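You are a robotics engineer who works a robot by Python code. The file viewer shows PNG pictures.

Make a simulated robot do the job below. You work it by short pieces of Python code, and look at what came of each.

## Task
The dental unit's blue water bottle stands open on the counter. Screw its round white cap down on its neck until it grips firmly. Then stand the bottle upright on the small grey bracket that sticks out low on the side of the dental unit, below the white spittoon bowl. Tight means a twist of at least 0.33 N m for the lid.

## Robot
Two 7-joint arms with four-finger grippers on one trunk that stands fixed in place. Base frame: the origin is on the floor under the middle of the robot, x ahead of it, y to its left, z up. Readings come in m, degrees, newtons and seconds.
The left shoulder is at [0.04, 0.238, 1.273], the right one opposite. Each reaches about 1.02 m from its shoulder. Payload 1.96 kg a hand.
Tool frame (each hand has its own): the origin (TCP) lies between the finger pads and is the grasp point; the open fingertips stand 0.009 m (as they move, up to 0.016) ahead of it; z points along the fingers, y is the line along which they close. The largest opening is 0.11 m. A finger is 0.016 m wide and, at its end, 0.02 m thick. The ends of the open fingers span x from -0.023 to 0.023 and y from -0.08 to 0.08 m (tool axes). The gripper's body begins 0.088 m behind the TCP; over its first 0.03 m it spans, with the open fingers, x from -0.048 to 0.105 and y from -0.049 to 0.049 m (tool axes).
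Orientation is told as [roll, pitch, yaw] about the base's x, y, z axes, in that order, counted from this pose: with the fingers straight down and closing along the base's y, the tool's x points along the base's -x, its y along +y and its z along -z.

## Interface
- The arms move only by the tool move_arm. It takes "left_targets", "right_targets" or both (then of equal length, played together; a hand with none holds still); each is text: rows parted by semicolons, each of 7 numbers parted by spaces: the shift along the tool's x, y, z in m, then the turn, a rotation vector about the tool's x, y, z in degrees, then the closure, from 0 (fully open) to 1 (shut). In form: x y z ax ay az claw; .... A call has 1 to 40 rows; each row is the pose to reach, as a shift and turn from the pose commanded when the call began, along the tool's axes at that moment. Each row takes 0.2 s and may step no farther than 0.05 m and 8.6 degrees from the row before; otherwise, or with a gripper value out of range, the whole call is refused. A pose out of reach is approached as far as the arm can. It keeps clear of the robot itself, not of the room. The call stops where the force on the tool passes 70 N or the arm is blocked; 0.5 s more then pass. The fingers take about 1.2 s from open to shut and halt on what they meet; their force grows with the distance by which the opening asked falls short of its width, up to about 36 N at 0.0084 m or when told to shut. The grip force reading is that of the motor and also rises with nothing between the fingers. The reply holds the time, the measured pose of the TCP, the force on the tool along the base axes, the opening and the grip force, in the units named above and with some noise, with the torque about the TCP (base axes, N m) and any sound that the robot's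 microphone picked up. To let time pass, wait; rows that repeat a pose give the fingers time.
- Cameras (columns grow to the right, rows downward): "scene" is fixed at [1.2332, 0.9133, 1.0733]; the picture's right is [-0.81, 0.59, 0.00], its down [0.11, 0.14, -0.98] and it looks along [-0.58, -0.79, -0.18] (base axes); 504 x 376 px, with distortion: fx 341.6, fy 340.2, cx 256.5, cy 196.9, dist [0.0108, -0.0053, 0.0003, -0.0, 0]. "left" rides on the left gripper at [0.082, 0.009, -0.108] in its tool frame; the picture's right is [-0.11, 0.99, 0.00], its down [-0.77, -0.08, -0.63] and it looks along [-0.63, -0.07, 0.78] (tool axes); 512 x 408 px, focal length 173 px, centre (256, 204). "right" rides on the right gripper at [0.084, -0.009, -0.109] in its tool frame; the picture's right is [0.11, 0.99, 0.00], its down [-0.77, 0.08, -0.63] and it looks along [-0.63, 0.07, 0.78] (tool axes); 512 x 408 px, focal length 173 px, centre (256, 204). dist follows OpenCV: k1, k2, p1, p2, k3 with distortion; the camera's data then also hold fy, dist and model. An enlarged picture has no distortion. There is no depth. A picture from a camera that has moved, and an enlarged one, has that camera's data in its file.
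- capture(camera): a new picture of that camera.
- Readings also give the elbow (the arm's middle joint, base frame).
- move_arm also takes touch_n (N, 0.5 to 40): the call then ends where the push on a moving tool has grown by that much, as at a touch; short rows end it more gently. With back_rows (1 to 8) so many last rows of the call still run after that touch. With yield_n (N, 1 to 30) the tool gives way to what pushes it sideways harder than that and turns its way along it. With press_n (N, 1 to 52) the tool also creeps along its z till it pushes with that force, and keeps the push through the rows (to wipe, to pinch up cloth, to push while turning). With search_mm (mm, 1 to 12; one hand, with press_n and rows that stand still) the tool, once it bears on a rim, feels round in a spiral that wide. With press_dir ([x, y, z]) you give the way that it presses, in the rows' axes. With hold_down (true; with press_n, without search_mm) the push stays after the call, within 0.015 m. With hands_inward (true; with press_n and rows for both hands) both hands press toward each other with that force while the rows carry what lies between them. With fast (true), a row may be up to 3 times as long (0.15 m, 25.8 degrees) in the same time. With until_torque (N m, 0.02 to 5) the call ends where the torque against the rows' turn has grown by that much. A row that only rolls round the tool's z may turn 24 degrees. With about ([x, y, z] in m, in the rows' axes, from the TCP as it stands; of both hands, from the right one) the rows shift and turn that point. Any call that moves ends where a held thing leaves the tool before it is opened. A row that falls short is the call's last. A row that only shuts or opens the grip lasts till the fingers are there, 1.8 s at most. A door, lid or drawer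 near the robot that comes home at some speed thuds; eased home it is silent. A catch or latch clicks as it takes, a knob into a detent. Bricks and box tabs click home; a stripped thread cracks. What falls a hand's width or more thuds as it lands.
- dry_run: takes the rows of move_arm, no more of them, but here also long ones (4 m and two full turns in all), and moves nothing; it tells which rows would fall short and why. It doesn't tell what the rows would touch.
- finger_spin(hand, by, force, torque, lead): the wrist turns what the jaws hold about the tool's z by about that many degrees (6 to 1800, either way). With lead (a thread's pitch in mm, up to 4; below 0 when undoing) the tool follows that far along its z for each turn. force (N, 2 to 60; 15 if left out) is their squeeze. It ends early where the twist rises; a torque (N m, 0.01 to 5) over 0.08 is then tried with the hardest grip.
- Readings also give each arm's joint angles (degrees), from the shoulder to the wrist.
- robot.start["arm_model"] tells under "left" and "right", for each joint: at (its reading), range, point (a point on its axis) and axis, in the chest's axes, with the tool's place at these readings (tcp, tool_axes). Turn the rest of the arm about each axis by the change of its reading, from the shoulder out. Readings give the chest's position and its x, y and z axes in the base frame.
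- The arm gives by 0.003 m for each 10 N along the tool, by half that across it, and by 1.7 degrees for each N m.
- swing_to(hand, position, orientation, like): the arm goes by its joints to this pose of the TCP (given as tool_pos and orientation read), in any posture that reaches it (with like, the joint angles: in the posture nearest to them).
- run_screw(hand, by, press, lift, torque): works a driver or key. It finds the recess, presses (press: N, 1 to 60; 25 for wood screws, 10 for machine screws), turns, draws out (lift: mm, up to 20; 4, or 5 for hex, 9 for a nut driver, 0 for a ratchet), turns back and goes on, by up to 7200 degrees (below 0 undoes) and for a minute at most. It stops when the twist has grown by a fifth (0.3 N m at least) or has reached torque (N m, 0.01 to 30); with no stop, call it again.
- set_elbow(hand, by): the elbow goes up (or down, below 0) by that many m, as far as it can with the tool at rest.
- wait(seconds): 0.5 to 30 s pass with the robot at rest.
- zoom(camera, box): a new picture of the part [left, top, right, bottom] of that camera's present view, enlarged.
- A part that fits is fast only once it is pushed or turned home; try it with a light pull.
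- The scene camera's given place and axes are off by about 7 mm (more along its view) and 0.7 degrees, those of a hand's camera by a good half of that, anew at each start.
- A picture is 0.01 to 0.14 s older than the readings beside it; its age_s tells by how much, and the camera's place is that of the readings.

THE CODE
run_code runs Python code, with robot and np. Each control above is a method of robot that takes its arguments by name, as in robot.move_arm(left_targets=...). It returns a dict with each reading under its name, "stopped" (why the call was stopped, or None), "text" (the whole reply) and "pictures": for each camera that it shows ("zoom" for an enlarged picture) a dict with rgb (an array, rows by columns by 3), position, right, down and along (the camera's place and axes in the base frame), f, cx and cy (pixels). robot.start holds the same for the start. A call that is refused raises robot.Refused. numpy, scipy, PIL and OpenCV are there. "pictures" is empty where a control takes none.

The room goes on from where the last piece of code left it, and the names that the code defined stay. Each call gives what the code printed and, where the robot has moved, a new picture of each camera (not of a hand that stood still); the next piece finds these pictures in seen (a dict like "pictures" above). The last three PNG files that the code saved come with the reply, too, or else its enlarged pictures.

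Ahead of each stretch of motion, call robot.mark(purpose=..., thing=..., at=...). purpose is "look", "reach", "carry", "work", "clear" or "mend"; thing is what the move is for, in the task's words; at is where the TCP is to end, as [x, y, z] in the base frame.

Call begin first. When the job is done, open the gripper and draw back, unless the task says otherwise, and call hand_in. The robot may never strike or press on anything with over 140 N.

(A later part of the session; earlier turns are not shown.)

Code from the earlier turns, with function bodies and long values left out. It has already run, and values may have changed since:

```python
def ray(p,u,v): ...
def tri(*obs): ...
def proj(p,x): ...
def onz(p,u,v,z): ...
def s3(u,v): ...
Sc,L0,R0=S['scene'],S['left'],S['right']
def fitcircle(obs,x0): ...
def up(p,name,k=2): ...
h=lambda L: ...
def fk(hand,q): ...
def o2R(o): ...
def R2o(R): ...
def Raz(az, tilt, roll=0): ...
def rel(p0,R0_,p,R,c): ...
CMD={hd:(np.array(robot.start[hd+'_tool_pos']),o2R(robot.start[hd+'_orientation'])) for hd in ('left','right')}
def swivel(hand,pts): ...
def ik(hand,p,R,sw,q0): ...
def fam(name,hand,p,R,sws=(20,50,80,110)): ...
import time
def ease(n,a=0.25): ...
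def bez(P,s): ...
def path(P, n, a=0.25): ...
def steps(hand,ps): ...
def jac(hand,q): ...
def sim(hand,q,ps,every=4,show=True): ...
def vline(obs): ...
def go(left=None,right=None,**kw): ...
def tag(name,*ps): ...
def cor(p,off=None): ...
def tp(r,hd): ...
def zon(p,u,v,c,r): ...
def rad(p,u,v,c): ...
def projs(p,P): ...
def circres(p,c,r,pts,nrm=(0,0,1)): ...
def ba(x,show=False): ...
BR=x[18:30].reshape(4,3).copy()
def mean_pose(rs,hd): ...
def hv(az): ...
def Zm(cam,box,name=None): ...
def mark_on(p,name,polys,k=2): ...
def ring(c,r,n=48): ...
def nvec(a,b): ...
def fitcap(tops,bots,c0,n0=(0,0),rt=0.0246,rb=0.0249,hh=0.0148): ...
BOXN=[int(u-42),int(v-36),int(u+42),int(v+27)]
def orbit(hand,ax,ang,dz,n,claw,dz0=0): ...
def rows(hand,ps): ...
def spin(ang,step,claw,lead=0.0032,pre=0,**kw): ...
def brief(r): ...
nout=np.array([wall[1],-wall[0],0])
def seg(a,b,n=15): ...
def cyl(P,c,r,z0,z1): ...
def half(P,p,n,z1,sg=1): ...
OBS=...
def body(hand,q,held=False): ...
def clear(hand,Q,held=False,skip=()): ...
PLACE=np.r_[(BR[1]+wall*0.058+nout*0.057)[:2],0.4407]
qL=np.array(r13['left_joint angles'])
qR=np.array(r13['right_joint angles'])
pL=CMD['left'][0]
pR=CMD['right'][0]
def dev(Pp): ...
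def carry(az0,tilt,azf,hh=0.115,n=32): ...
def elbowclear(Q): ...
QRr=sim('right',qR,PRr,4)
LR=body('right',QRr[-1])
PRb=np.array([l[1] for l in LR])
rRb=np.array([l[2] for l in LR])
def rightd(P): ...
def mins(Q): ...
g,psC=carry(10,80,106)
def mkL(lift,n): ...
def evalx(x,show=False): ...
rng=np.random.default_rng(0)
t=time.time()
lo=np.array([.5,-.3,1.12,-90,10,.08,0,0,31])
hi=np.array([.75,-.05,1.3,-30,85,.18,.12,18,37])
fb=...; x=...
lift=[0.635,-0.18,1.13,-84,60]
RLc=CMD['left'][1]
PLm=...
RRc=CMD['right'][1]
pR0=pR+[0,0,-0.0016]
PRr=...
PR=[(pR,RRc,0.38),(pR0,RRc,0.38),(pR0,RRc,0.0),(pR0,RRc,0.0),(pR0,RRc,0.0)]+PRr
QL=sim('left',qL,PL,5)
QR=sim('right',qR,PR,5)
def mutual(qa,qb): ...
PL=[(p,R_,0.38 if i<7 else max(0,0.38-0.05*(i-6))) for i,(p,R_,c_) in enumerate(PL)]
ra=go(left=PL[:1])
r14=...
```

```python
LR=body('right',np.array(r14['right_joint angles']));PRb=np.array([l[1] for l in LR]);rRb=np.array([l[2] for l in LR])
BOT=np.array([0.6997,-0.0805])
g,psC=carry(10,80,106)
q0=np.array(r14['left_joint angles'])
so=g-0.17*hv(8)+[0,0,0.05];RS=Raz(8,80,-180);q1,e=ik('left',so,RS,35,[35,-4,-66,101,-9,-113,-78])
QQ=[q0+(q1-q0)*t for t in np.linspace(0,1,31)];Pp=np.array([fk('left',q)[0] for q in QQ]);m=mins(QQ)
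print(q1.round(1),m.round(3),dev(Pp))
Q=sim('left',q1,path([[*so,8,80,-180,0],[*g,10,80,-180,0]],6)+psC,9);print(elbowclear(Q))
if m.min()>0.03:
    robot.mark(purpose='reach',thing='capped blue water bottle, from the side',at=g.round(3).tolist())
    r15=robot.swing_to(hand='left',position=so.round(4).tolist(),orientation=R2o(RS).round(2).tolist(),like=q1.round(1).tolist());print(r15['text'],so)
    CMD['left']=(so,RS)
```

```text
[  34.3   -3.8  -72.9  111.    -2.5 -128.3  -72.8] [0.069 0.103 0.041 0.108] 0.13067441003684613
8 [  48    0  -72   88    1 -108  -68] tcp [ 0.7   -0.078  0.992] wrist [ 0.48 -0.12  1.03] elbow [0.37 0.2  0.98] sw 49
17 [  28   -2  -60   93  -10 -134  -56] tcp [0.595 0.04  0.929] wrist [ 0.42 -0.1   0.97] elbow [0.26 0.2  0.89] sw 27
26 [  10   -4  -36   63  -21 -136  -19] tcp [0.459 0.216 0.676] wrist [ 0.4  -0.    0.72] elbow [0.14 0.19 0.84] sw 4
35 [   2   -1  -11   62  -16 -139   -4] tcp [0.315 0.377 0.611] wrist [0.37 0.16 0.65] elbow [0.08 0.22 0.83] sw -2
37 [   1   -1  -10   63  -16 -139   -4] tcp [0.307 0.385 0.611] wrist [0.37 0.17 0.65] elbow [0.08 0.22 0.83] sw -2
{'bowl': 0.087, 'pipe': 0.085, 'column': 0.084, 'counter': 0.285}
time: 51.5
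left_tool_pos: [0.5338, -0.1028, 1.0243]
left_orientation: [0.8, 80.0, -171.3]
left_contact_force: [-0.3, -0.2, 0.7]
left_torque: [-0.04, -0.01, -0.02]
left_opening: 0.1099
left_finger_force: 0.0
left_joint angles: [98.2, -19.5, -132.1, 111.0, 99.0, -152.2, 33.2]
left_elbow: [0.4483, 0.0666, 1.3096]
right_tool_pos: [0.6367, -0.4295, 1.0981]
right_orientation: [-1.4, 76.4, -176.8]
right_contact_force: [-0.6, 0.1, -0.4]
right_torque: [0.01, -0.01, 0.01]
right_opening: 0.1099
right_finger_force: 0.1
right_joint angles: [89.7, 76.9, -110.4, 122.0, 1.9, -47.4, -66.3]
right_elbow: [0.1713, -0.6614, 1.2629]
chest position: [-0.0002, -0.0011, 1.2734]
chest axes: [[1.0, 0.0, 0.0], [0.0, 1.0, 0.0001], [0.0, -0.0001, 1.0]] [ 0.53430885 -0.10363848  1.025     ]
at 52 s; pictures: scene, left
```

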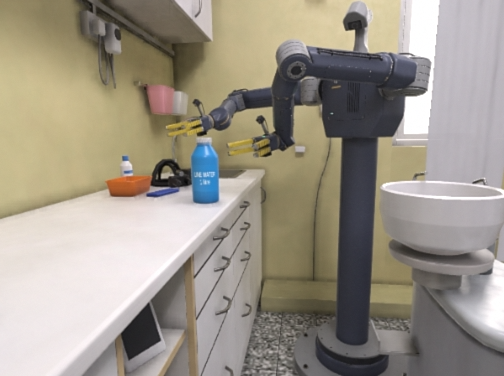

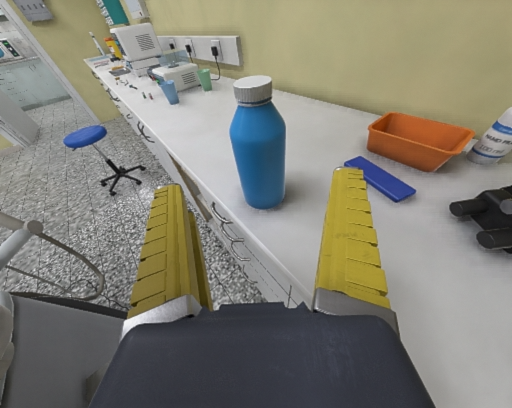

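```python
qn=np.array(r15['left_joint angles']);print('sw',swivel('left',fk('left',qn)[2]))
QQ=[q0+(qn-q0)*t for t in np.linspace(0,1,31)];Pp=np.array([fk('left',q)[0] for q in QQ]);print('linear path to chosen',mins(QQ).round(3),dev(Pp),Pp[::5].round(2).tolist())
for q1_ in (5,20,35):
    for q2_ in (-14,-8,-3,2,7):
        p,R,_=fk('left',[q1_,q2_,-20,14,-10,-40,0])
        print(q1_,q2_,robot.dry_run(left_targets=rel(*CMD['left'],p,R,0))['text'][28:])
def scan(name,p,R):
    print(name);q=np.array([10,0,-10,55,-15,-130,0.])
    for sw in range(-30,181,15):
        best=None
        for seed in (q,[45,6,-140,55,120,-120,42],[10,0,-10,55,-15,-130,0.]):
            qq,e=ik('left',p,R,sw,np.array(seed,float))
            if e<0.05:best=qq;break
        if best is not None:q=best;print('  ',sw,q.round(),fk('left',q)[2][3].round(3),elbowclear([q]))
for az in (106,125):
    for dz in (0.045,0):scan(f'az {az} dz {dz}',PLACE+[0,0,0.115+dz],Raz(az,80,-180))
```

```text
sw 129.56003230481664
linear path to chosen [0.155 0.184 0.057 0.015] 0.2287631511067645 [[0.63, -0.18, 1.13], [0.55, -0.29, 1.21], [0.52, -0.35, 1.24], [0.54, -0.36, 1.18], [0.55, -0.3, 1.07], [0.54, -0.19, 1.01], [0.53, -0.1, 1.03]]
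5 -14 row 1 (row 1: the arm would meet the robot's body; short by 0.012 m and 2.0 degrees; no clear posture reaches the last pose from here)
5 -8 
5 -3 
5 2 
5 7 
20 -14 
20 -8 
20 -3 
20 2 
20 7 
35 -14 
35 -8 
35 -3 
35 2 
35 7 
az 106 dz 0.045
   -30 [   3.  -13.   15.   59.  -55. -114.  -21.] [0.091 0.143 0.843] {'bowl': 0.231, 'pipe': 0.175, 'column': 0.025, 'counter': 0.4}
   -15 [   2.   -7.    1.   59.  -35. -126.  -13.] [0.085 0.184 0.835] {'bowl': 0.202, 'pipe': 0.144, 'column': 0.058, 'counter': 0.432}
   0 [   2.   -0.  -12.   59.  -13. -140.   -1.] [0.089 0.227 0.833] {'bowl': 0.167, 'pipe': 0.109, 'column': 0.099, 'counter': 0.458}
   15 [   4.    6.  -26.   59.   16. -157.   17.] [0.103 0.267 0.835] {'bowl': 0.129, 'pipe': 0.071, 'column': 0.141, 'counter': 0.477}
   105 [  39.   17. -117.   59.  121. -159.   70.] [0.299 0.342 0.929] {'bowl': -0.043, 'pipe': -0.015, 'column': 0.309, 'counter': 0.405}
   120 [  44.   14. -132.   59.  121. -141.   61.] [0.329 0.319 0.947] {'bowl': -0.026, 'pipe': 0.014, 'column': 0.313, 'counter': 0.374}
   135 [  49.    9. -146.   59.  124. -127.   54.] [0.353 0.288 0.963] {'bowl': 0.007, 'pipe': 0.052, 'column': 0.31, 'counter': 0.344}
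az 106 dz 0
   -30 [   8.  -11.   17.   42.  -54. -113.  -10.] [0.133 0.161 0.846] {'bowl': 0.192, 'pipe': 0.14, 'column': 0.064, 'counter': 0.383}
   -15 [   7.   -6.    2.   42.  -36. -122.   -4.] [0.129 0.189 0.841] {'bowl': 0.172, 'pipe': 0.117, 'column': 0.084, 'counter': 0.405}
   0 [   8.   -2.  -12.   42.  -16. -132.    3.] [0.131 0.218 0.84 ] {'bowl': 0.147, 'pipe': 0.091, 'column': 0.109, 'counter': 0.423}
   15 [   9.    3.  -26.   42.    6. -141.   14.] [0.141 0.245 0.841] {'bowl': 0.12, 'pipe': 0.063, 'column': 0.137, 'counter': 0.435}
   30 [  12.    7.  -41.   42.   28. -150.   25.] [0.156 0.268 0.846] {'bowl': 0.092, 'pipe': 0.035, 'column': 0.165, 'counter': 0.441}
   45 [  16.   10.  -55.   42.   50. -157.   37.] [0.176 0.287 0.854] {'bowl': 0.065, 'pipe': 0.008, 'column': 0.192, 'counter': 0.44}
   60 [  20.   12.  -71.   42.   70. -160.   47.] [0.199 0.3   0.864] {'bowl': 0.041, 'pipe': -0.012, 'column': 0.215, 'counter': 0.434}
   75 [  25.   13.  -86.   42.   84. -157.   51.] [0.224 0.306 0.876] {'bowl': 0.022, 'pipe': -0.02, 'column': 0.234, 'counter': 0.421}
   90 [  29.   13. -101.   43.   94. -150.   51.] [0.25  0.304 0.888] {'bowl': 0.01, 'pipe': -0.01, 'column': 0.249, 'counter': 0.404}
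   105 [  34.   11. -116.   43.  103. -141.   49.] [0.274 0.295 0.901] {'bowl': 0.009, 'pipe': 0.012, 'column': 0.258, 'counter': 0.384}
   120 [  38.    9. -131.   43.  111. -132.   46.] [0.295 0.279 0.913] {'bowl': 0.018, 'pipe': 0.037, 'column': 0.261, 'counter': 0.361}
   135 [  41.    5. -146.   43.  119. -123.   43.] [0.311 0.258 0.923] {'bowl': 0.036, 'pipe': 0.06, 'column': 0.259, 'counter': 0.339}
az 125 dz 0.045
   -30 [  13.  -11.   23.   47.  -37. -132.   -3.] [0.169 0.162 0.856] {'bowl': 0.173, 'pipe': 0.128, 'column': 0.089, 'counter': 0.359}
   -15 [  12.   -6.    9.   47.  -14. -145.    7.] [0.162 0.193 0.849] {'bowl': 0.15, 'pipe': 0.101, 'column': 0.107, 'counter': 0.385}
   0 [  12.   -1.   -6.   47.   14. -161.   24.] [0.161 0.225 0.847] {'bowl': 0.123, 'pipe': 0.07, 'column': 0.132, 'counter': 0.407}
   105 [  39.   16. -111.   47.  128. -154.   65.] [0.304 0.332 0.93 ] {'bowl': -0.035, 'pipe': -0.005, 'column': 0.305, 'counter': 0.395}
   120 [  44.   14. -126.   47.  131. -140.   56.] [0.328 0.317 0.946] {'bowl': -0.024, 'pipe': 0.015, 'column': 0.311, 'counter': 0.373}
   135 [  48.   10. -141.   47.  137. -128.   48.] [0.348 0.295 0.96 ] {'bowl': -0.001, 'pipe': 0.044, 'column': 0.311, 'counter': 0.351}
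az 125 dz 0
   -30 [  23.   -6.   25.   18.  -36. -127.   12.] [0.24  0.203 0.879] {'bowl': 0.108, 'pipe': 0.084, 'column': 0.169, 'counter': 0.341}
   -15 [  22.   -4.   10.   18.  -18. -132.   15.] [0.238 0.21  0.877] {'bowl': 0.101, 'pipe': 0.076, 'column': 0.172, 'counter': 0.347}
   0 [  22.   -2.   -5.   18.   -0. -136.   20.] [0.238 0.218 0.877] {'bowl': 0.094, 'pipe': 0.069, 'column': 0.177, 'counter': 0.352}
   15 [  23.   -0.  -20.   18.   18. -139.   24.] [0.239 0.225 0.877] {'bowl': 0.087, 'pipe': 0.062, 'column': 0.184, 'counter': 0.356}
   30 [  24.    2.  -35.   18.   35. -142.   29.] [0.243 0.232 0.879] {'bowl': 0.079, 'pipe': 0.055, 'column': 0.191, 'counter': 0.359}
   45 [  25.    3.  -50.   19.   52. -143.   32.] [0.247 0.238 0.881] {'bowl': 0.072, 'pipe': 0.051, 'column': 0.198, 'counter': 0.36}
   60 [  27.    4.  -65.   19.   67. -143.   35.] [0.253 0.242 0.884] {'bowl': 0.066, 'pipe': 0.048, 'column': 0.205, 'counter': 0.359}
   75 [  29.    5.  -80.   19.   82. -141.   36.] [0.259 0.244 0.888] {'bowl': 0.062, 'pipe': 0.048, 'column': 0.211, 'counter': 0.357}
   90 [  31.    5.  -95.   19.   95. -138.   37.] [0.266 0.245 0.892] {'bowl': 0.059, 'pipe': 0.05, 'column': 0.217, 'counter': 0.353}
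   105 [  33.    5. -110.   19.  108. -134.   36.] [0.272 0.243 0.896] {'bowl': 0.059, 'pipe': 0.054, 'column': 0.22, 'counter': 0.348}
   120 [  35.    4. -125.   19.  120. -130.   34.] [0.278 0.24  0.899] {'bowl': 0.061, 'pipe': 0.06, 'column': 0.222, 'counter': 0.343}
   135 [  37.    2. -140.   19.  132. -126.   32.] [0.283 0.234 0.902] {'bowl': 0.065, 'pipe': 0.067, 'column': 0.223, 'counter': 0.337}
at 52 s; pictures: scene
```

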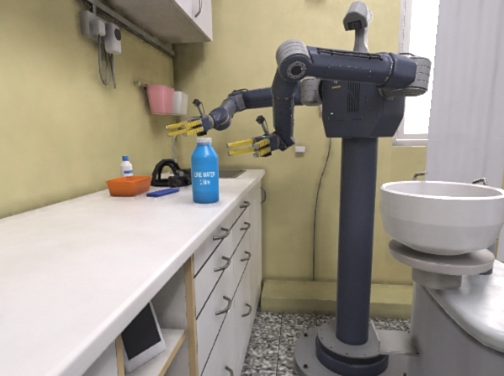

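```python
N1=Zm('left',[165,65,355,217]);mark_on(N1,'a.png',[ring([*BOT,1.071],0.025),ring([*BOT,1.008],0.0437),ring([*BOT,0.864],0.0437)])
CMD['left']=tp(r15,'left')
PA=path([[*CMD['left'][0],8,80,-180,0],[*(g-0.08*hv(10)+[0,0,0.005]),10,81,-180,0],[*g,10,82,-180,0]],12,0.3)
Q=sim('left',qn,PA,4);print(robot.dry_run(left_targets=rows('left',PA))['text'])
q=Q[-1]
for sw in range(130,29,-10):
    q,e=ik('left',g,Raz(10,82,-180),sw,q);print(sw,q.round(),round(e,2),fk('left',q)[2][3].round(3),clear('left',[q],skip=('bottle',)))
    if sw in (50,40,30):
        _,ps=carry(10,82,106);QC=sim('left',q,ps,show=False);print('     carry',elbowclear(QC),np.min(QC,0).round(),QC[-1].round())
```

```text
3 [  90  -13 -129  104   83 -148   18] tcp [ 0.585 -0.097  1.002] wrist [ 0.36 -0.13  1.04] elbow [0.47 0.12 1.26] sw 121
7 [  89  -11 -131   93   65 -128    1] tcp [ 0.657 -0.088  0.981] wrist [ 0.43 -0.13  1.02] elbow [0.47 0.13 1.24] sw 123
11 [  89  -11 -134   85   59 -117   -5] tcp [ 0.703 -0.08   0.975] wrist [ 0.48 -0.12  1.01] elbow [0.47 0.13 1.24] sw 127
every row is in reach
130 [  90.  -12. -136.   85.   60. -116.   -4.] 0.0 [0.468 0.124 1.251] {'counter': (0.08, 'wrist', 0)}
120 [  86.   -8. -129.   85.   55. -119.   -9.] 0.0 [0.472 0.151 1.221] {'counter': (0.08, 'wrist', 0)}
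110 [  81.   -4. -121.   85.   48. -121.  -15.] 0.0 [0.471 0.175 1.187] {'counter': (0.08, 'wrist', 0)}
100 [  76.   -2. -114.   85.   41. -122.  -23.] 0.0 [0.464 0.194 1.151] {'counter': (0.08, 'wrist', 0)}
90 [  70.    0. -106.   85.   33. -121.  -31.] 0.0 [0.453 0.208 1.114] {'counter': (0.08, 'wrist', 0)}
80 [  64.    1.  -97.   85.   24. -118.  -40.] 0.0 [0.437 0.216 1.076] {'counter': (0.08, 'wrist', 0)}
70 [  58.    2.  -89.   85.   15. -115.  -49.] 0.0 [0.417 0.218 1.04 ] {'bowl': (0.106, 'elbow', 0), 'counter': (0.08, 'wrist', 0)}
60 [  52.    1.  -81.   85.    5. -110.  -58.] 0.0 [0.394 0.215 1.006] {'bowl': (0.089, 'elbow', 0), 'counter': (0.08, 'wrist', 0)}
50 [  47.   -0.  -73.   85.   -4. -104.  -67.] 0.0 [0.367 0.205 0.976] {'bowl': (0.085, 'elbow', 0), 'pipe': (0.115, 'upper', 0), 'counter': (0.08, 'wrist', 0)}
     carry {'bowl': 0.091, 'pipe': 0.087, 'column': 0.079, 'counter': 0.285} [   2.   -6.  -73.   53.  -24. -139.  -69.] [   2.   -2.   -9.   60.  -19. -139.   -4.]
40 [ 41.  -2. -65.  85. -13. -98. -76.] 0.0 [0.339 0.191 0.95 ] {'bowl': (0.096, 'elbow', 0), 'pipe': (0.11, 'upper', 0), 'counter': (0.08, 'wrist', 0)}
     carry {'bowl': 0.102, 'pipe': 0.106, 'column': 0.061, 'counter': 0.281} [   1.   -8.  -65.   53.  -35. -133.  -78.] [   1.   -5.   -3.   60.  -29. -133.   -9.]
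30 [ 36.  -5. -57.  85. -21. -90. -84.] 0.0 [0.31  0.171 0.928] {'bowl': (0.118, 'elbow', 0), 'pipe': (0.115, 'upper', 0), 'counter': (0.08, 'wrist', 0)}
     carry {'bowl': 0.123, 'pipe': 0.13, 'column': 0.041, 'counter': 0.279} [   1.  -11.  -57.   53.  -45. -127.  -86.] [   1.   -7.    3.   60.  -38. -127.  -14.]
at 52 s; pictures: scene, a.png
```

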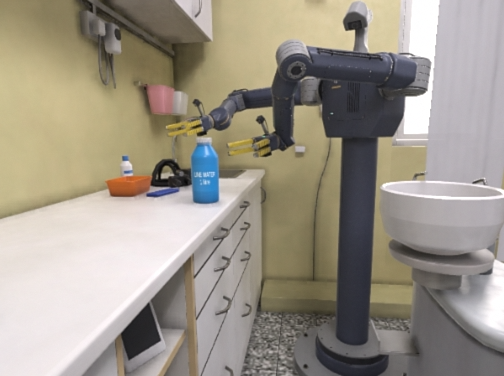

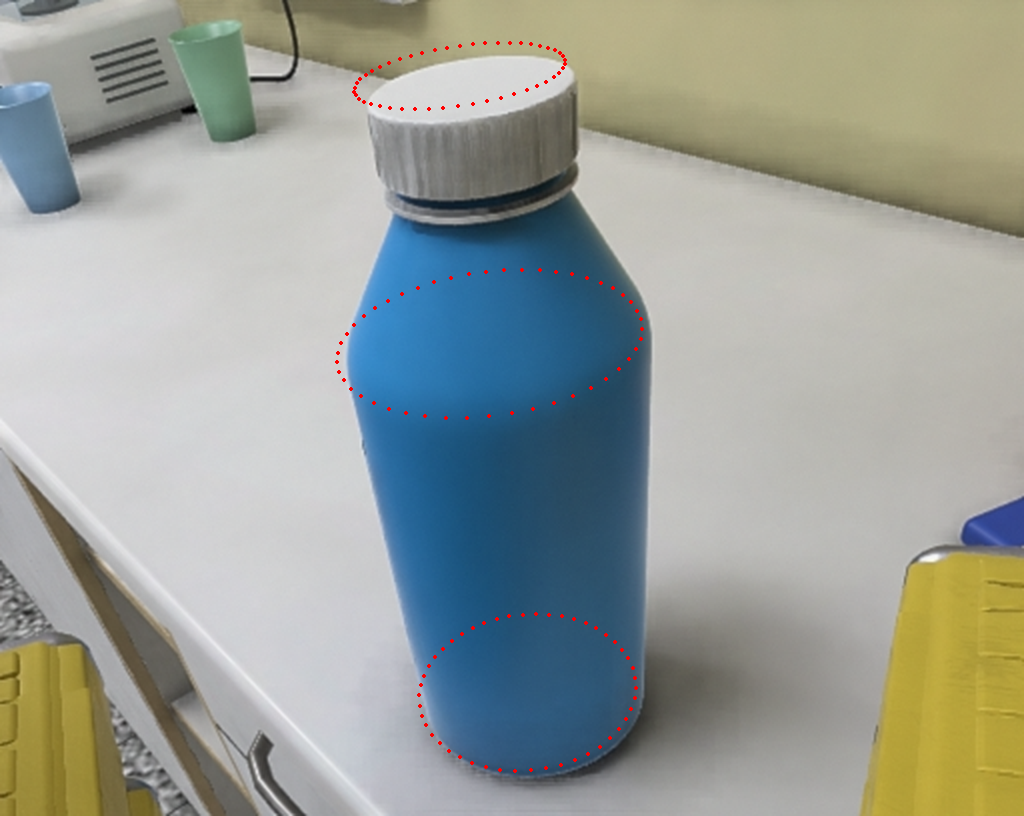

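```python
g2=g+0.002*hv(-80)+[0,0,-0.002]
PA=path([[*CMD['left'][0],8,80,-180,0],[*(g2-0.08*hv(10)+[0,0,0.005]),10,81,-180,0],[*g2,10,82,-180,0]],12,0.3)
robot.mark(purpose='reach',thing='capped blue water bottle, from the side',at=g2.round(3).tolist())
r16=go(left=PA)
if not r16['stopped']:
    r17=robot.set_elbow(hand='left',by=round(0.98-r16['left_elbow'][2],3));print(r17['text'])
    N2=Zm('left',[120,10,400,234]);mark_on(N2,'a.png',[ring([*BOT,1.071],0.025),ring([*BOT,1.008],0.0437)])
```

```text
time: 54.4
left_tool_pos: [0.7037, -0.0832, 0.9732]
left_orientation: [-1.2, 81.5, -171.0]
left_contact_force: [0.1, 0.0, 0.0]
left_torque: [0.01, 0.01, -0.01]
left_opening: 0.1099
left_finger_force: 0.1
left_joint angles: [83.0, -6.5, -124.5, 84.4, 51.6, -120.2, -13.0]
left_elbow: [0.471, 0.1611, 1.2022]
right_tool_pos: [0.6367, -0.4295, 1.0981]
right_orientation: [-1.4, 76.4, -176.8]
right_contact_force: [-0.3, -0.1, -0.7]
right_torque: [-0.01, -0.01, -0.02]
right_opening: 0.1099
right_finger_force: 0.0
right_joint angles: [89.7, 76.9, -110.4, 122.0, 1.9, -47.4, -66.3]
right_elbow: [0.1713, -0.6614, 1.2629]
left joints allow a turn about the tool's z of: [170.0, -260.0]
chest position: [-0.0002, -0.001, 1.2734]
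chest axes: [[1.0, 0.0, 0.0], [0.0, 1.0, 0.0], [0.0, 0.0, 1.0]]
time: 56.4
left_tool_pos: [0.7054, -0.0828, 0.9732]
left_orientation: [-1.1, 81.9, -171.3]
left_contact_force: [-0.1, -0.4, -0.1]
left_torque: [0.02, -0.02, 0.0]
left_opening: 0.1099
left_finger_force: 0.1
left_joint angles: [47.0, -0.4, -73.5, 84.5, -3.5, -104.1, -66.5]
left_elbow: [0.3703, 0.2017, 0.977]
right_tool_pos: [0.6377, -0.429, 1.0989]
right_orientation: [-1.4, 76.4, -176.8]
right_contact_force: [0.3, 0.7, 0.2]
right_torque: [0.01, -0.01, 0.02]
right_opening: 0.1099
right_finger_force: 0.0
right_joint angles: [89.7, 77.0, -110.4, 122.0, 1.8, -47.4, -66.3]
right_elbow: [0.1713, -0.6614, 1.2629]
chest position: [-0.0001, -0.0009, 1.2734]
chest axes: [[1.0, 0.0001, -0.0001], [-0.0001, 1.0, -0.0001], [0.0001, 0.0001, 1.0]]
at 56 s; pictures: scene, left, a.png
```

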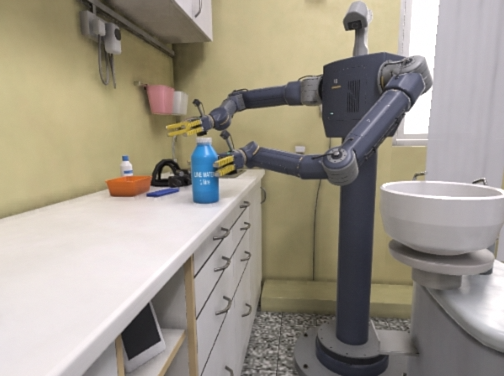

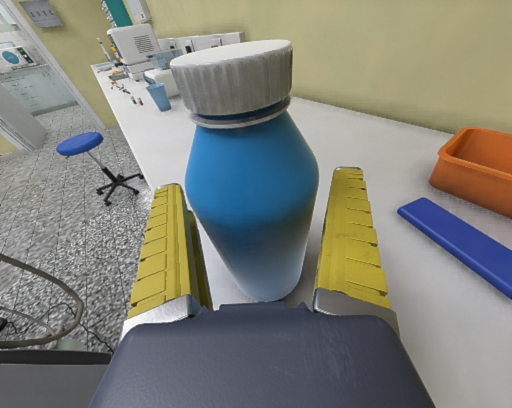

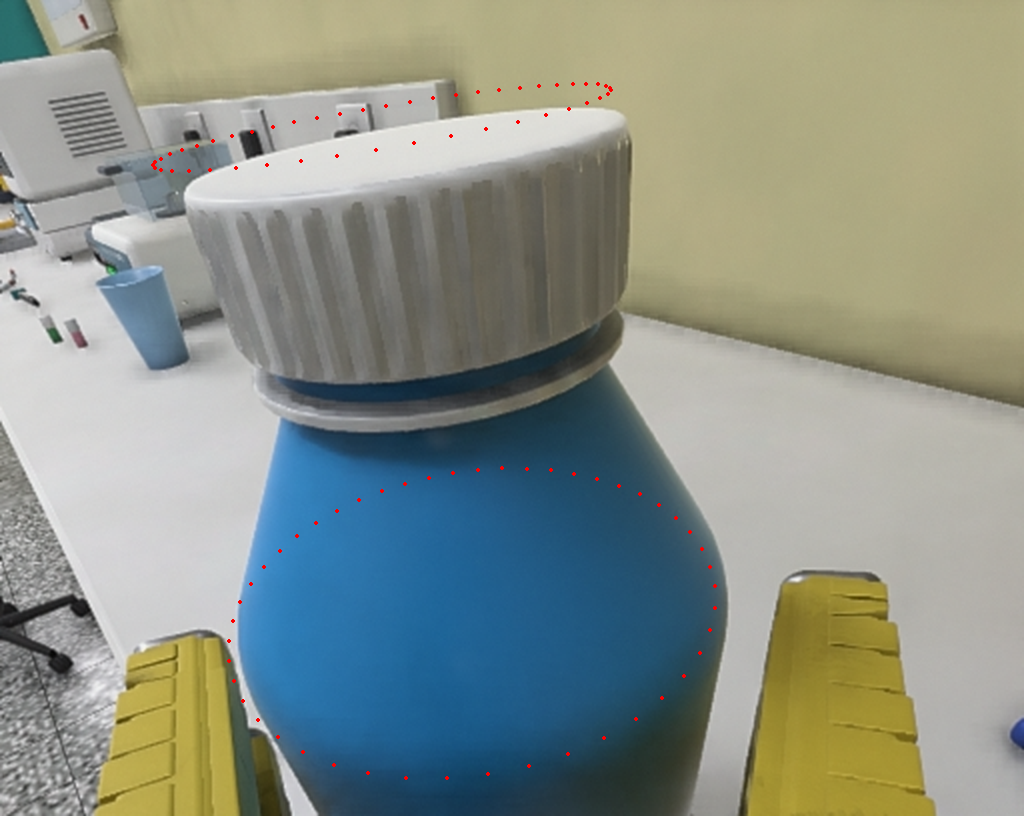

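```python
CMD['left']=mean_pose([r16,r17],'left')
r18=go(left=[(*CMD['left'],0.38)])
CMD['left']=mean_pose([r17,r18],'left')
N3=Zm('left',[120,10,400,234],'a.png');N4=Zm('scene',[150,128,262,212],'b.png')
pg=CMD['left'][0];hh=pg[2]-0.86;azf=108;tilt=82
eH=PLACE+[0,0,hh+0.052]+0.0045*hv(azf)
PC=path([[*pg,10,tilt,-180,0.38],[*(pg+[0,0,0.085]),13,tilt,-180,0.38],[0.58,0.03,1.07,38,tilt,-180,0.38],[0.535,0.125,0.82,55,tilt,-180,0.38],[0.49,0.19,0.58,72,tilt,-180,0.38],[*(eH+0.10*nout+[0,0,0.003]),azf-12,tilt,-180,0.38],[*eH,azf,tilt,-180,0.38]],36,0.2)
QC=sim('left',r18['left_joint angles'],PC,4);print(elbowclear(QC),steps('left',PC))
print('bottle base over counter',[round(float(OBS['counter'](ring(p-[0,0,hh],0.046)).min()),3) for p,_,_ in PC[:20]])
print(clear('left',QC))
print(robot.dry_run(left_targets=rows('left',PC+[(eH-[0,0,0.056],PC[-1][1],0.38),(eH-[0,0,0.03]-0.09*hv(azf),Raz(azf-3,78,-180),0)]))['text'])
```

```text
time: 57.4
left_tool_pos: [0.7057, -0.0824, 0.9731]
left_orientation: [-1.6, 81.9, -171.6]
left_contact_force: [1.0, 1.3, -0.1]
left_mean force: [0.4, 0.6, -0.22]
left_torque: [0.04, 0.01, 0.0]
left_opening: 0.0873
left_finger_force: 32.9
left_joint angles: [47.1, -0.3, -73.7, 84.4, -3.6, -104.0, -66.5]
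left_elbow: [0.3715, 0.2037, 0.9797]
right_tool_pos: [0.6377, -0.429, 1.0989]
right_orientation: [-1.4, 76.4, -176.8]
right_contact_force: [0.0, 0.3, -0.3]
right_mean force: [0.06, -0.32, 0.16]
right_torque: [0.0, 0.0, 0.01]
right_opening: 0.1099
right_finger_force: 0.1
right_joint angles: [89.7, 76.9, -110.4, 122.0, 1.9, -47.4, -66.3]
right_elbow: [0.1713, -0.6614, 1.2629]
left joints allow a turn about the tool's z of: [170.0, -120.0]
chest position: [-0.0001, -0.0009, 1.2734]
chest axes: [[1.0, 0.0001, -0.0001], [-0.0001, 1.0, 0.0], [0.0001, 0.0, 1.0]]
3 [  47   -1  -71   87   -2 -108  -68] tcp [ 0.701 -0.078  0.997] wrist [ 0.48 -0.12  1.03] elbow [0.37 0.2  0.98] sw 49
7 [  42   -2  -66   93   -4 -120  -68] tcp [ 0.666 -0.043  1.015] wrist [ 0.45 -0.12  1.05] elbow [0.35 0.19 0.95] sw 40
11 [  32   -2  -61   95  -10 -131  -62] tcp [0.615 0.016 0.972] wrist [ 0.43 -0.11  1.  ] elbow [0.29 0.19 0.91] sw 31
15 [  21   -1  -56   89  -17 -136  -50] tcp [0.562 0.083 0.879] wrist [ 0.41 -0.08  0.91] elbow [0.22 0.2  0.87] sw 21
19 [  13   -3  -46   76  -22 -136  -33] tcp [0.509 0.153 0.768] wrist [ 0.4  -0.05  0.8 ] elbow [0.16 0.19 0.85] sw 11
23 [   9   -5  -33   61  -24 -136  -17] tcp [0.453 0.224 0.673] wrist [0.4  0.   0.71] elbow [0.14 0.18 0.85] sw 1
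27 [   8   -6  -21   52  -22 -136   -6] tcp [0.391 0.297 0.619] wrist [0.4  0.07 0.65] elbow [0.13 0.18 0.84] sw -4
31 [   5   -3  -11   55  -19 -138   -3] tcp [0.331 0.362 0.606] wrist [0.38 0.14 0.64] elbow [0.11 0.2  0.84] sw -5
35 [   3   -2   -7   58  -18 -139   -2] tcp [0.306 0.386 0.606] wrist [0.38 0.17 0.64] elbow [0.1  0.21 0.83] sw -4
{'bowl': 0.094, 'pipe': 0.086, 'column': 0.079, 'counter': 0.284} [0.036 3.69 ]
bottle base over counter [0.002, 0.007, 0.015, 0.024, 0.032, 0.039, 0.042, 0.041, 0.037, 0.028, 0.015, -0.002, 0.007, 0.017, 0.021, 0.042, 0.064, 0.085, 0.107, 0.129]
{'bowl': (0.077, 'cam', 35), 'plate': (0.06, 'cam', 35), 'pipe': (0.032, 'fing', 35), 'unit': (0.007, 'fing', 35), 'counter': (0.029, 'fing', 14), 'column': (0.074, 'elbow', 25), 'bottle': (-0.032, 'fing', 8)}
every row is in reach
at 57 s; pictures: scene, left, a.png, b.png
```

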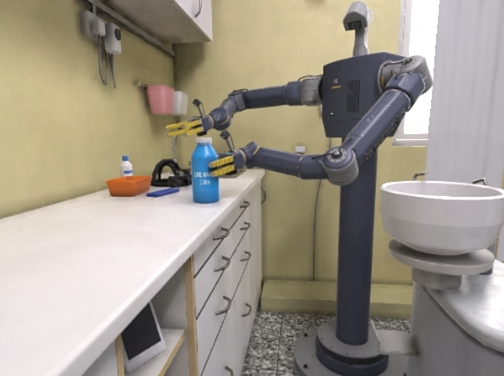

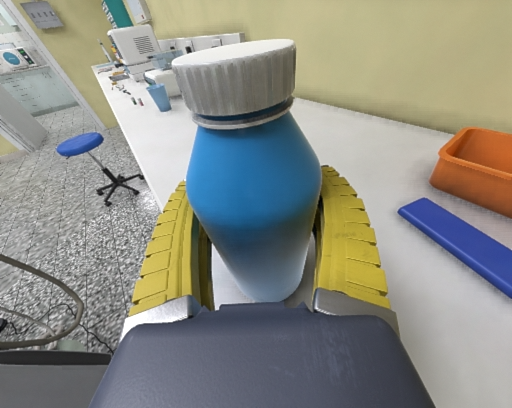

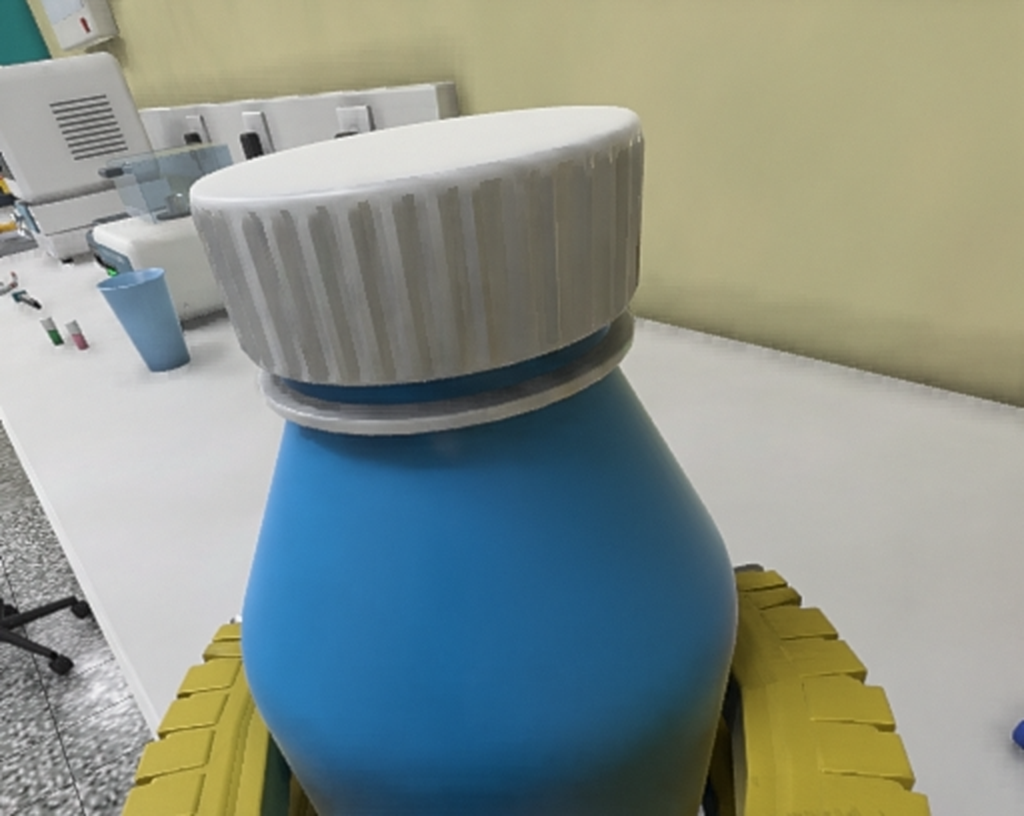

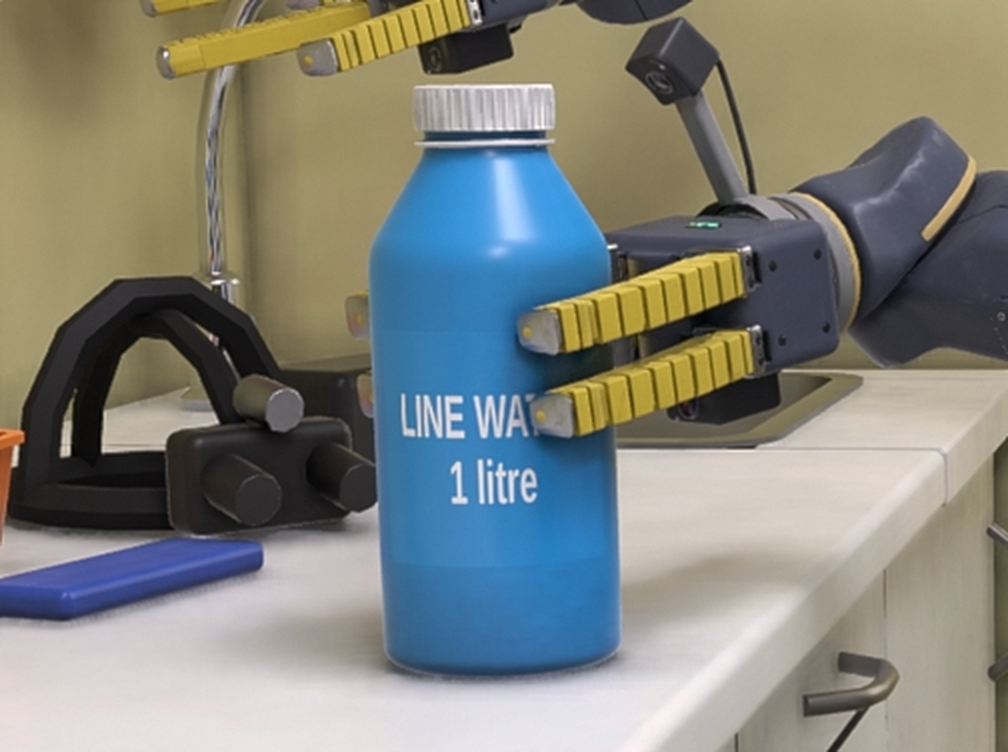

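```python
K=[tilt,-180,0.38]
PC=path([[*pg,10,*K],[*(pg+[0,0,0.075]),12,*K],[0.585,0.02,1.07,35,*K],[0.525,0.10,1.05,52,*K],[0.50,0.145,0.72,62,*K],[0.47,0.20,0.59,76,*K],[*(eH+0.09*nout+[0,0,0.003]),azf-10,*K],[*eH,azf,*K]],38,0.2)
QC=sim('left',r18['left_joint angles'],PC,4);ec=elbowclear(QC);print(ec,steps('left',PC))
bc=[round(float(OBS['counter'](ring(p-[0,0,hh],0.046)).min()),3) for p,_,_ in PC];print('bottle base over counter',bc[:24])
print('base over lip',[(round(float((p-BR[1])@nout),3),round(p[2]-hh-0.473,3)) for p,_,_ in PC[26:]])
print(clear('left',QC,skip=('bottle',)))
d=robot.dry_run(left_targets=rows('left',PC+[(eH-[0,0,0.056],PC[-1][1],0.38),(eH-[0,0,0.03]-0.09*hv(azf),Raz(azf-3,78,-180),0)]))['text'];print(d)
```

```text
3 [  47   -1  -71   87   -2 -108  -68] tcp [ 0.7   -0.078  0.996] wrist [ 0.48 -0.12  1.03] elbow [0.37 0.2  0.98] sw 49
7 [  42   -2  -65   95   -3 -121  -69] tcp [ 0.662 -0.042  1.026] wrist [ 0.45 -0.12  1.06] elbow [0.35 0.19 0.96] sw 40
11 [  33   -3  -60  100   -9 -134  -66] tcp [0.606 0.015 1.01 ] wrist [ 0.42 -0.11  1.04] elbow [0.29 0.19 0.91] sw 30
15 [  23   -2  -55   98  -16 -140  -56] tcp [0.554 0.075 0.939] wrist [ 0.4  -0.09  0.97] elbow [0.23 0.19 0.87] sw 20
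19 [  13   -2  -48   87  -22 -140  -41] tcp [0.509 0.133 0.83 ] wrist [ 0.39 -0.06  0.86] elbow [0.16 0.19 0.85] sw 11
23 [   9   -5  -37   70  -25 -137  -25] tcp [0.466 0.194 0.718] wrist [ 0.4  -0.02  0.75] elbow [0.13 0.18 0.84] sw 2
27 [   8   -7  -25   55  -24 -136  -10] tcp [0.415 0.261 0.64 ] wrist [0.4  0.04 0.67] elbow [0.13 0.17 0.84] sw -4
31 [   6   -5  -14   53  -22 -137   -4] tcp [0.356 0.333 0.609] wrist [0.39 0.11 0.64] elbow [0.12 0.19 0.84] sw -6
35 [   3   -3   -7   57  -20 -138   -3] tcp [0.312 0.381 0.606] wrist [0.38 0.17 0.64] elbow [0.1  0.21 0.83] sw -5
37 [   3   -3   -6   58  -19 -138   -3] tcp [0.306 0.386 0.606] wrist [0.38 0.17 0.64] elbow [0.1  0.21 0.83] sw -5
{'bowl': 0.094, 'pipe': 0.09, 'column': 0.071, 'counter': 0.284} [0.034 3.412]
bottle base over counter [0.002, 0.006, 0.014, 0.023, 0.032, 0.041, 0.048, 0.053, 0.054, 0.052, 0.046, 0.037, 0.027, 0.033, 0.052, 0.049, 0.061, 0.079, 0.097, 0.115, 0.133, 0.151, 0.17, 0.189]
base over lip [(0.24, np.float64(0.069)), (0.218, np.float64(0.054)), (0.196, np.float64(0.042)), (0.172, np.float64(0.033)), (0.149, np.float64(0.026)), (0.125, np.float64(0.023)), (0.104, np.float64(0.021)), (0.086, np.float64(0.02)), (0.071, np.float64(0.02)), (0.061, np.float64(0.02)), (0.055, np.float64(0.02)), (0.053, np.float64(0.02))]
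{'bowl': (0.077, 'cam', 37), 'plate': (0.06, 'cam', 37), 'pipe': (0.032, 'fing', 37), 'unit': (0.007, 'fing', 37), 'counter': (0.06, 'fore', 20), 'column': (0.066, 'elbow', 26)}
every row is in reach
at 57 s; pictures: scene
```

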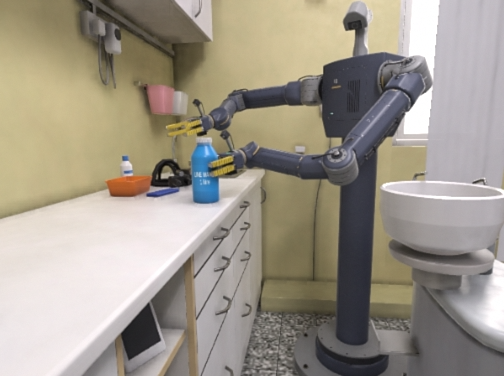

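```python
robot.mark(purpose='carry',thing='capped blue water bottle to the small grey bracket',at=(eH-[0,0,0.052]).round(3).tolist())
r19=go(left=PC);print(eH)
O1=Zm('scene',[320,245,470,376],'a.png');O2=Zm('scene',[350,300,450,376],'b.png');O3=Zm('left',[120,10,400,234],'c.png')
```

```text
time: 65.3
left_tool_pos: [0.3025, 0.3857, 0.6055]
left_orientation: [-0.8, 82.0, -72.6]
left_contact_force: [-0.2, 0.1, -5.7]
left_torque: [0.02, 0.0, 0.0]
left_opening: 0.0873
left_finger_force: 33.0
left_joint angles: [2.5, -3.6, -5.0, 58.0, -22.1, -137.0, -4.2]
left_elbow: [0.0945, 0.207, 0.8329]
right_tool_pos: [0.6377, -0.429, 1.0989]
right_orientation: [-1.4, 76.4, -176.8]
right_contact_force: [0.5, 0.2, 0.3]
right_torque: [-0.04, 0.02, 0.01]
right_opening: 0.1099
right_finger_force: 0.1
right_joint angles: [89.7, 76.9, -110.3, 122.0, 1.9, -47.4, -66.4]
right_elbow: [0.1713, -0.6614, 1.2629]
left joints allow a turn about the tool's z of: [190.0, -90.0]
chest position: [-0.0001, -0.0009, 1.2734]
chest axes: [[1.0, 0.0, 0.0], [0.0, 1.0, -0.0001], [0.0, 0.0001, 1.0]]
[0.30638334 0.38636736 0.60585   ]
at 65 s; pictures: scene, left, a.png, b.png, c.png
```

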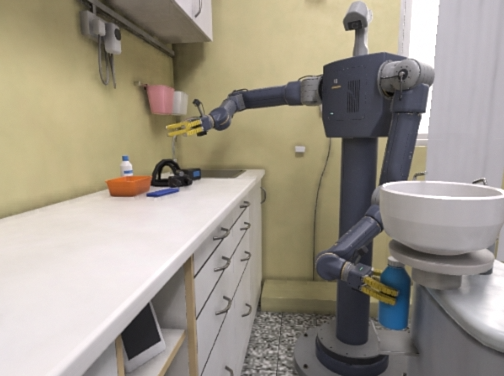

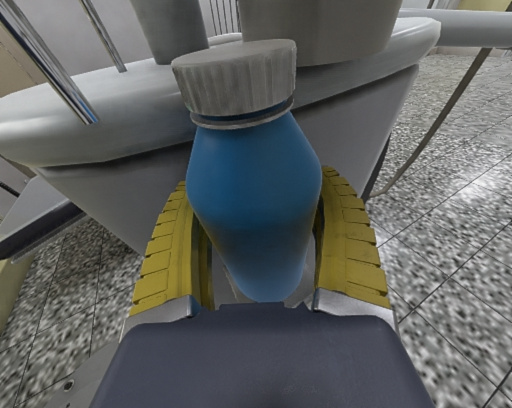

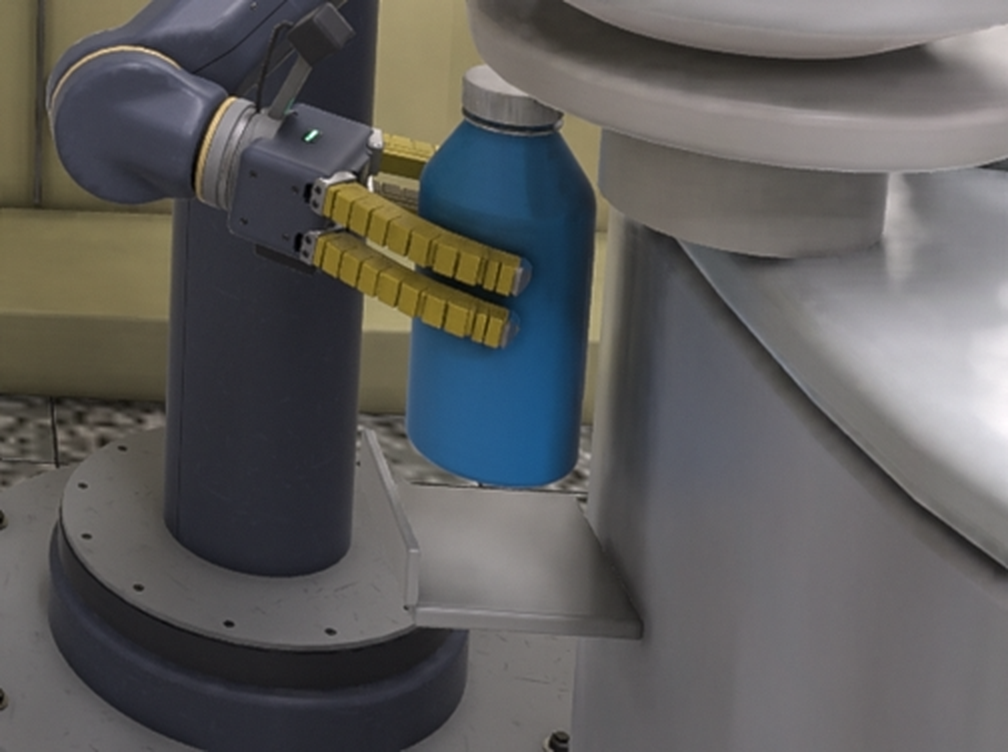

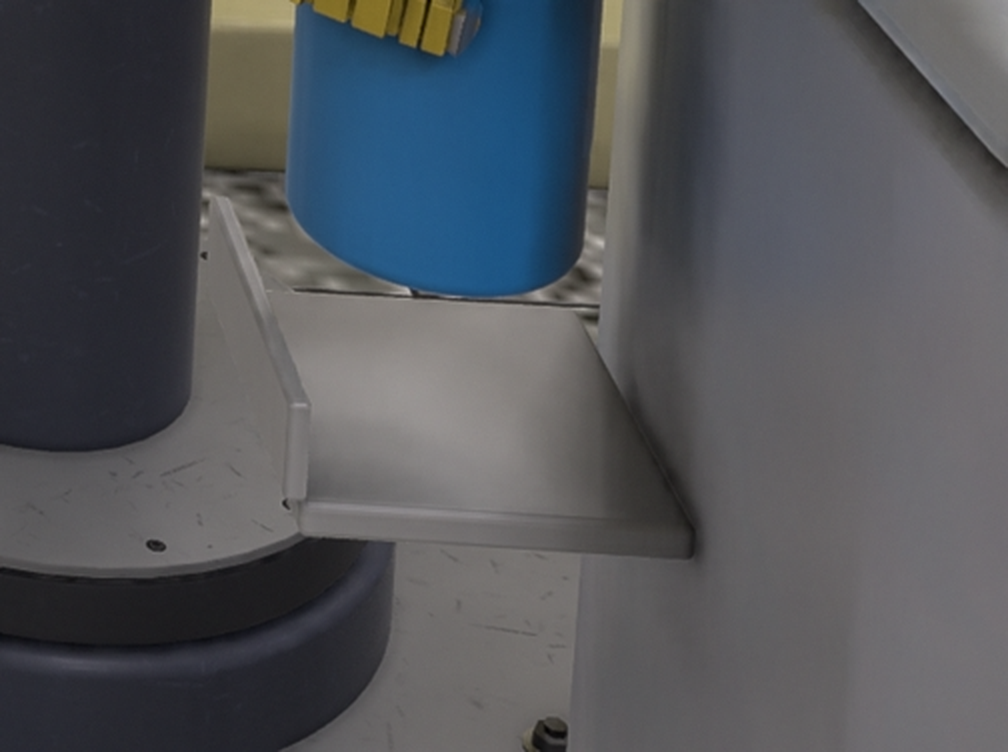

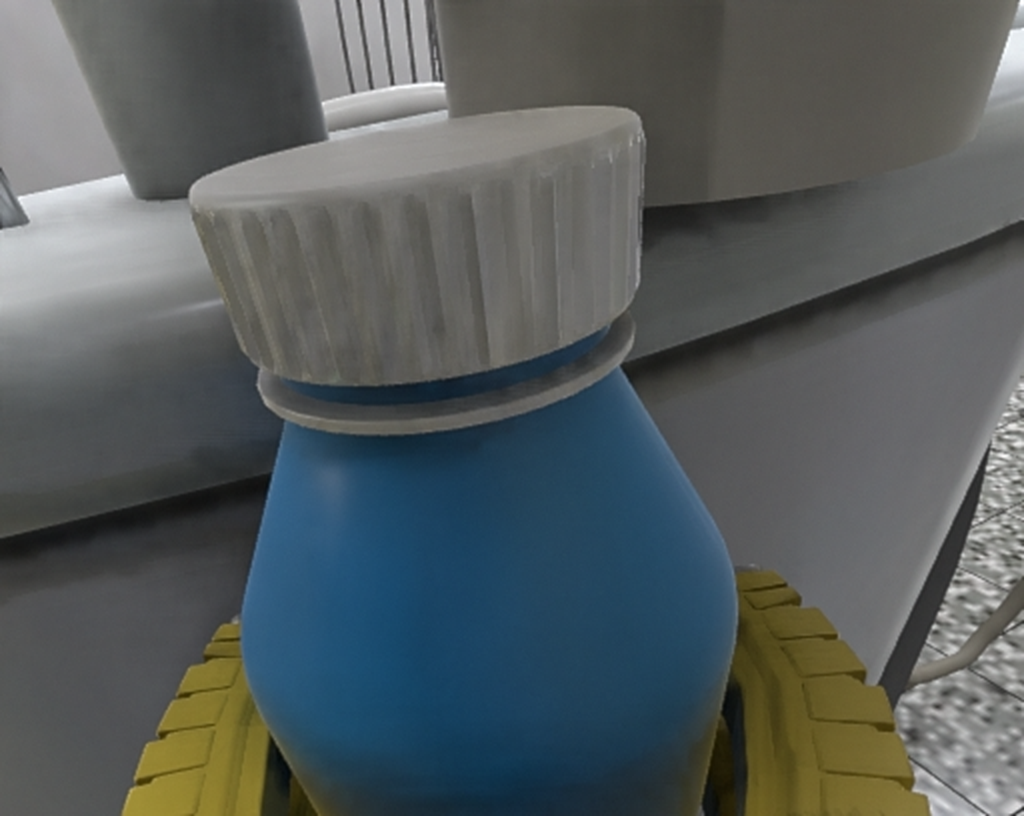

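```python
ra_,rb_=rad(O2,287/2,170/2,PLACE),rad(O2,587/2,200/2,PLACE);off_=(ra_+rb_)/2;print('scene lateral offset (+ = toward wall)',off_,(rb_-ra_)/2)
CMD['left']=tp(r19,'left');p0=CMD['left'][0]
p1=np.r_[eH[:2],PLACE[2]+hh+0.008]
if abs(off_-0.002)<0.004:
    r20=go(left=path([[*p0,azf,*K],[*p1[:2],p0[2]-0.015,azf,*K],[*p1,azf,*K]],6,0.4))
    if not r20['stopped'] and r20['left_contact_force'][2]<-4:
        r21=go(left=[(p1-[0,0,0.0015*i],CMD['left'][1],0.38) for i in range(1,11)],touch_n=4.5)
O1=Zm('scene',[320,245,470,376],'a.png');O2=Zm('scene',[350,300,450,376],'b.png');O3=Zm('left',[180,200,340,328],'c.png')
```

```text
scene lateral offset (+ = toward wall) -0.006132238227323495 0.04341692621675394
at 65 s; pictures: a.png, b.png, c.png
```

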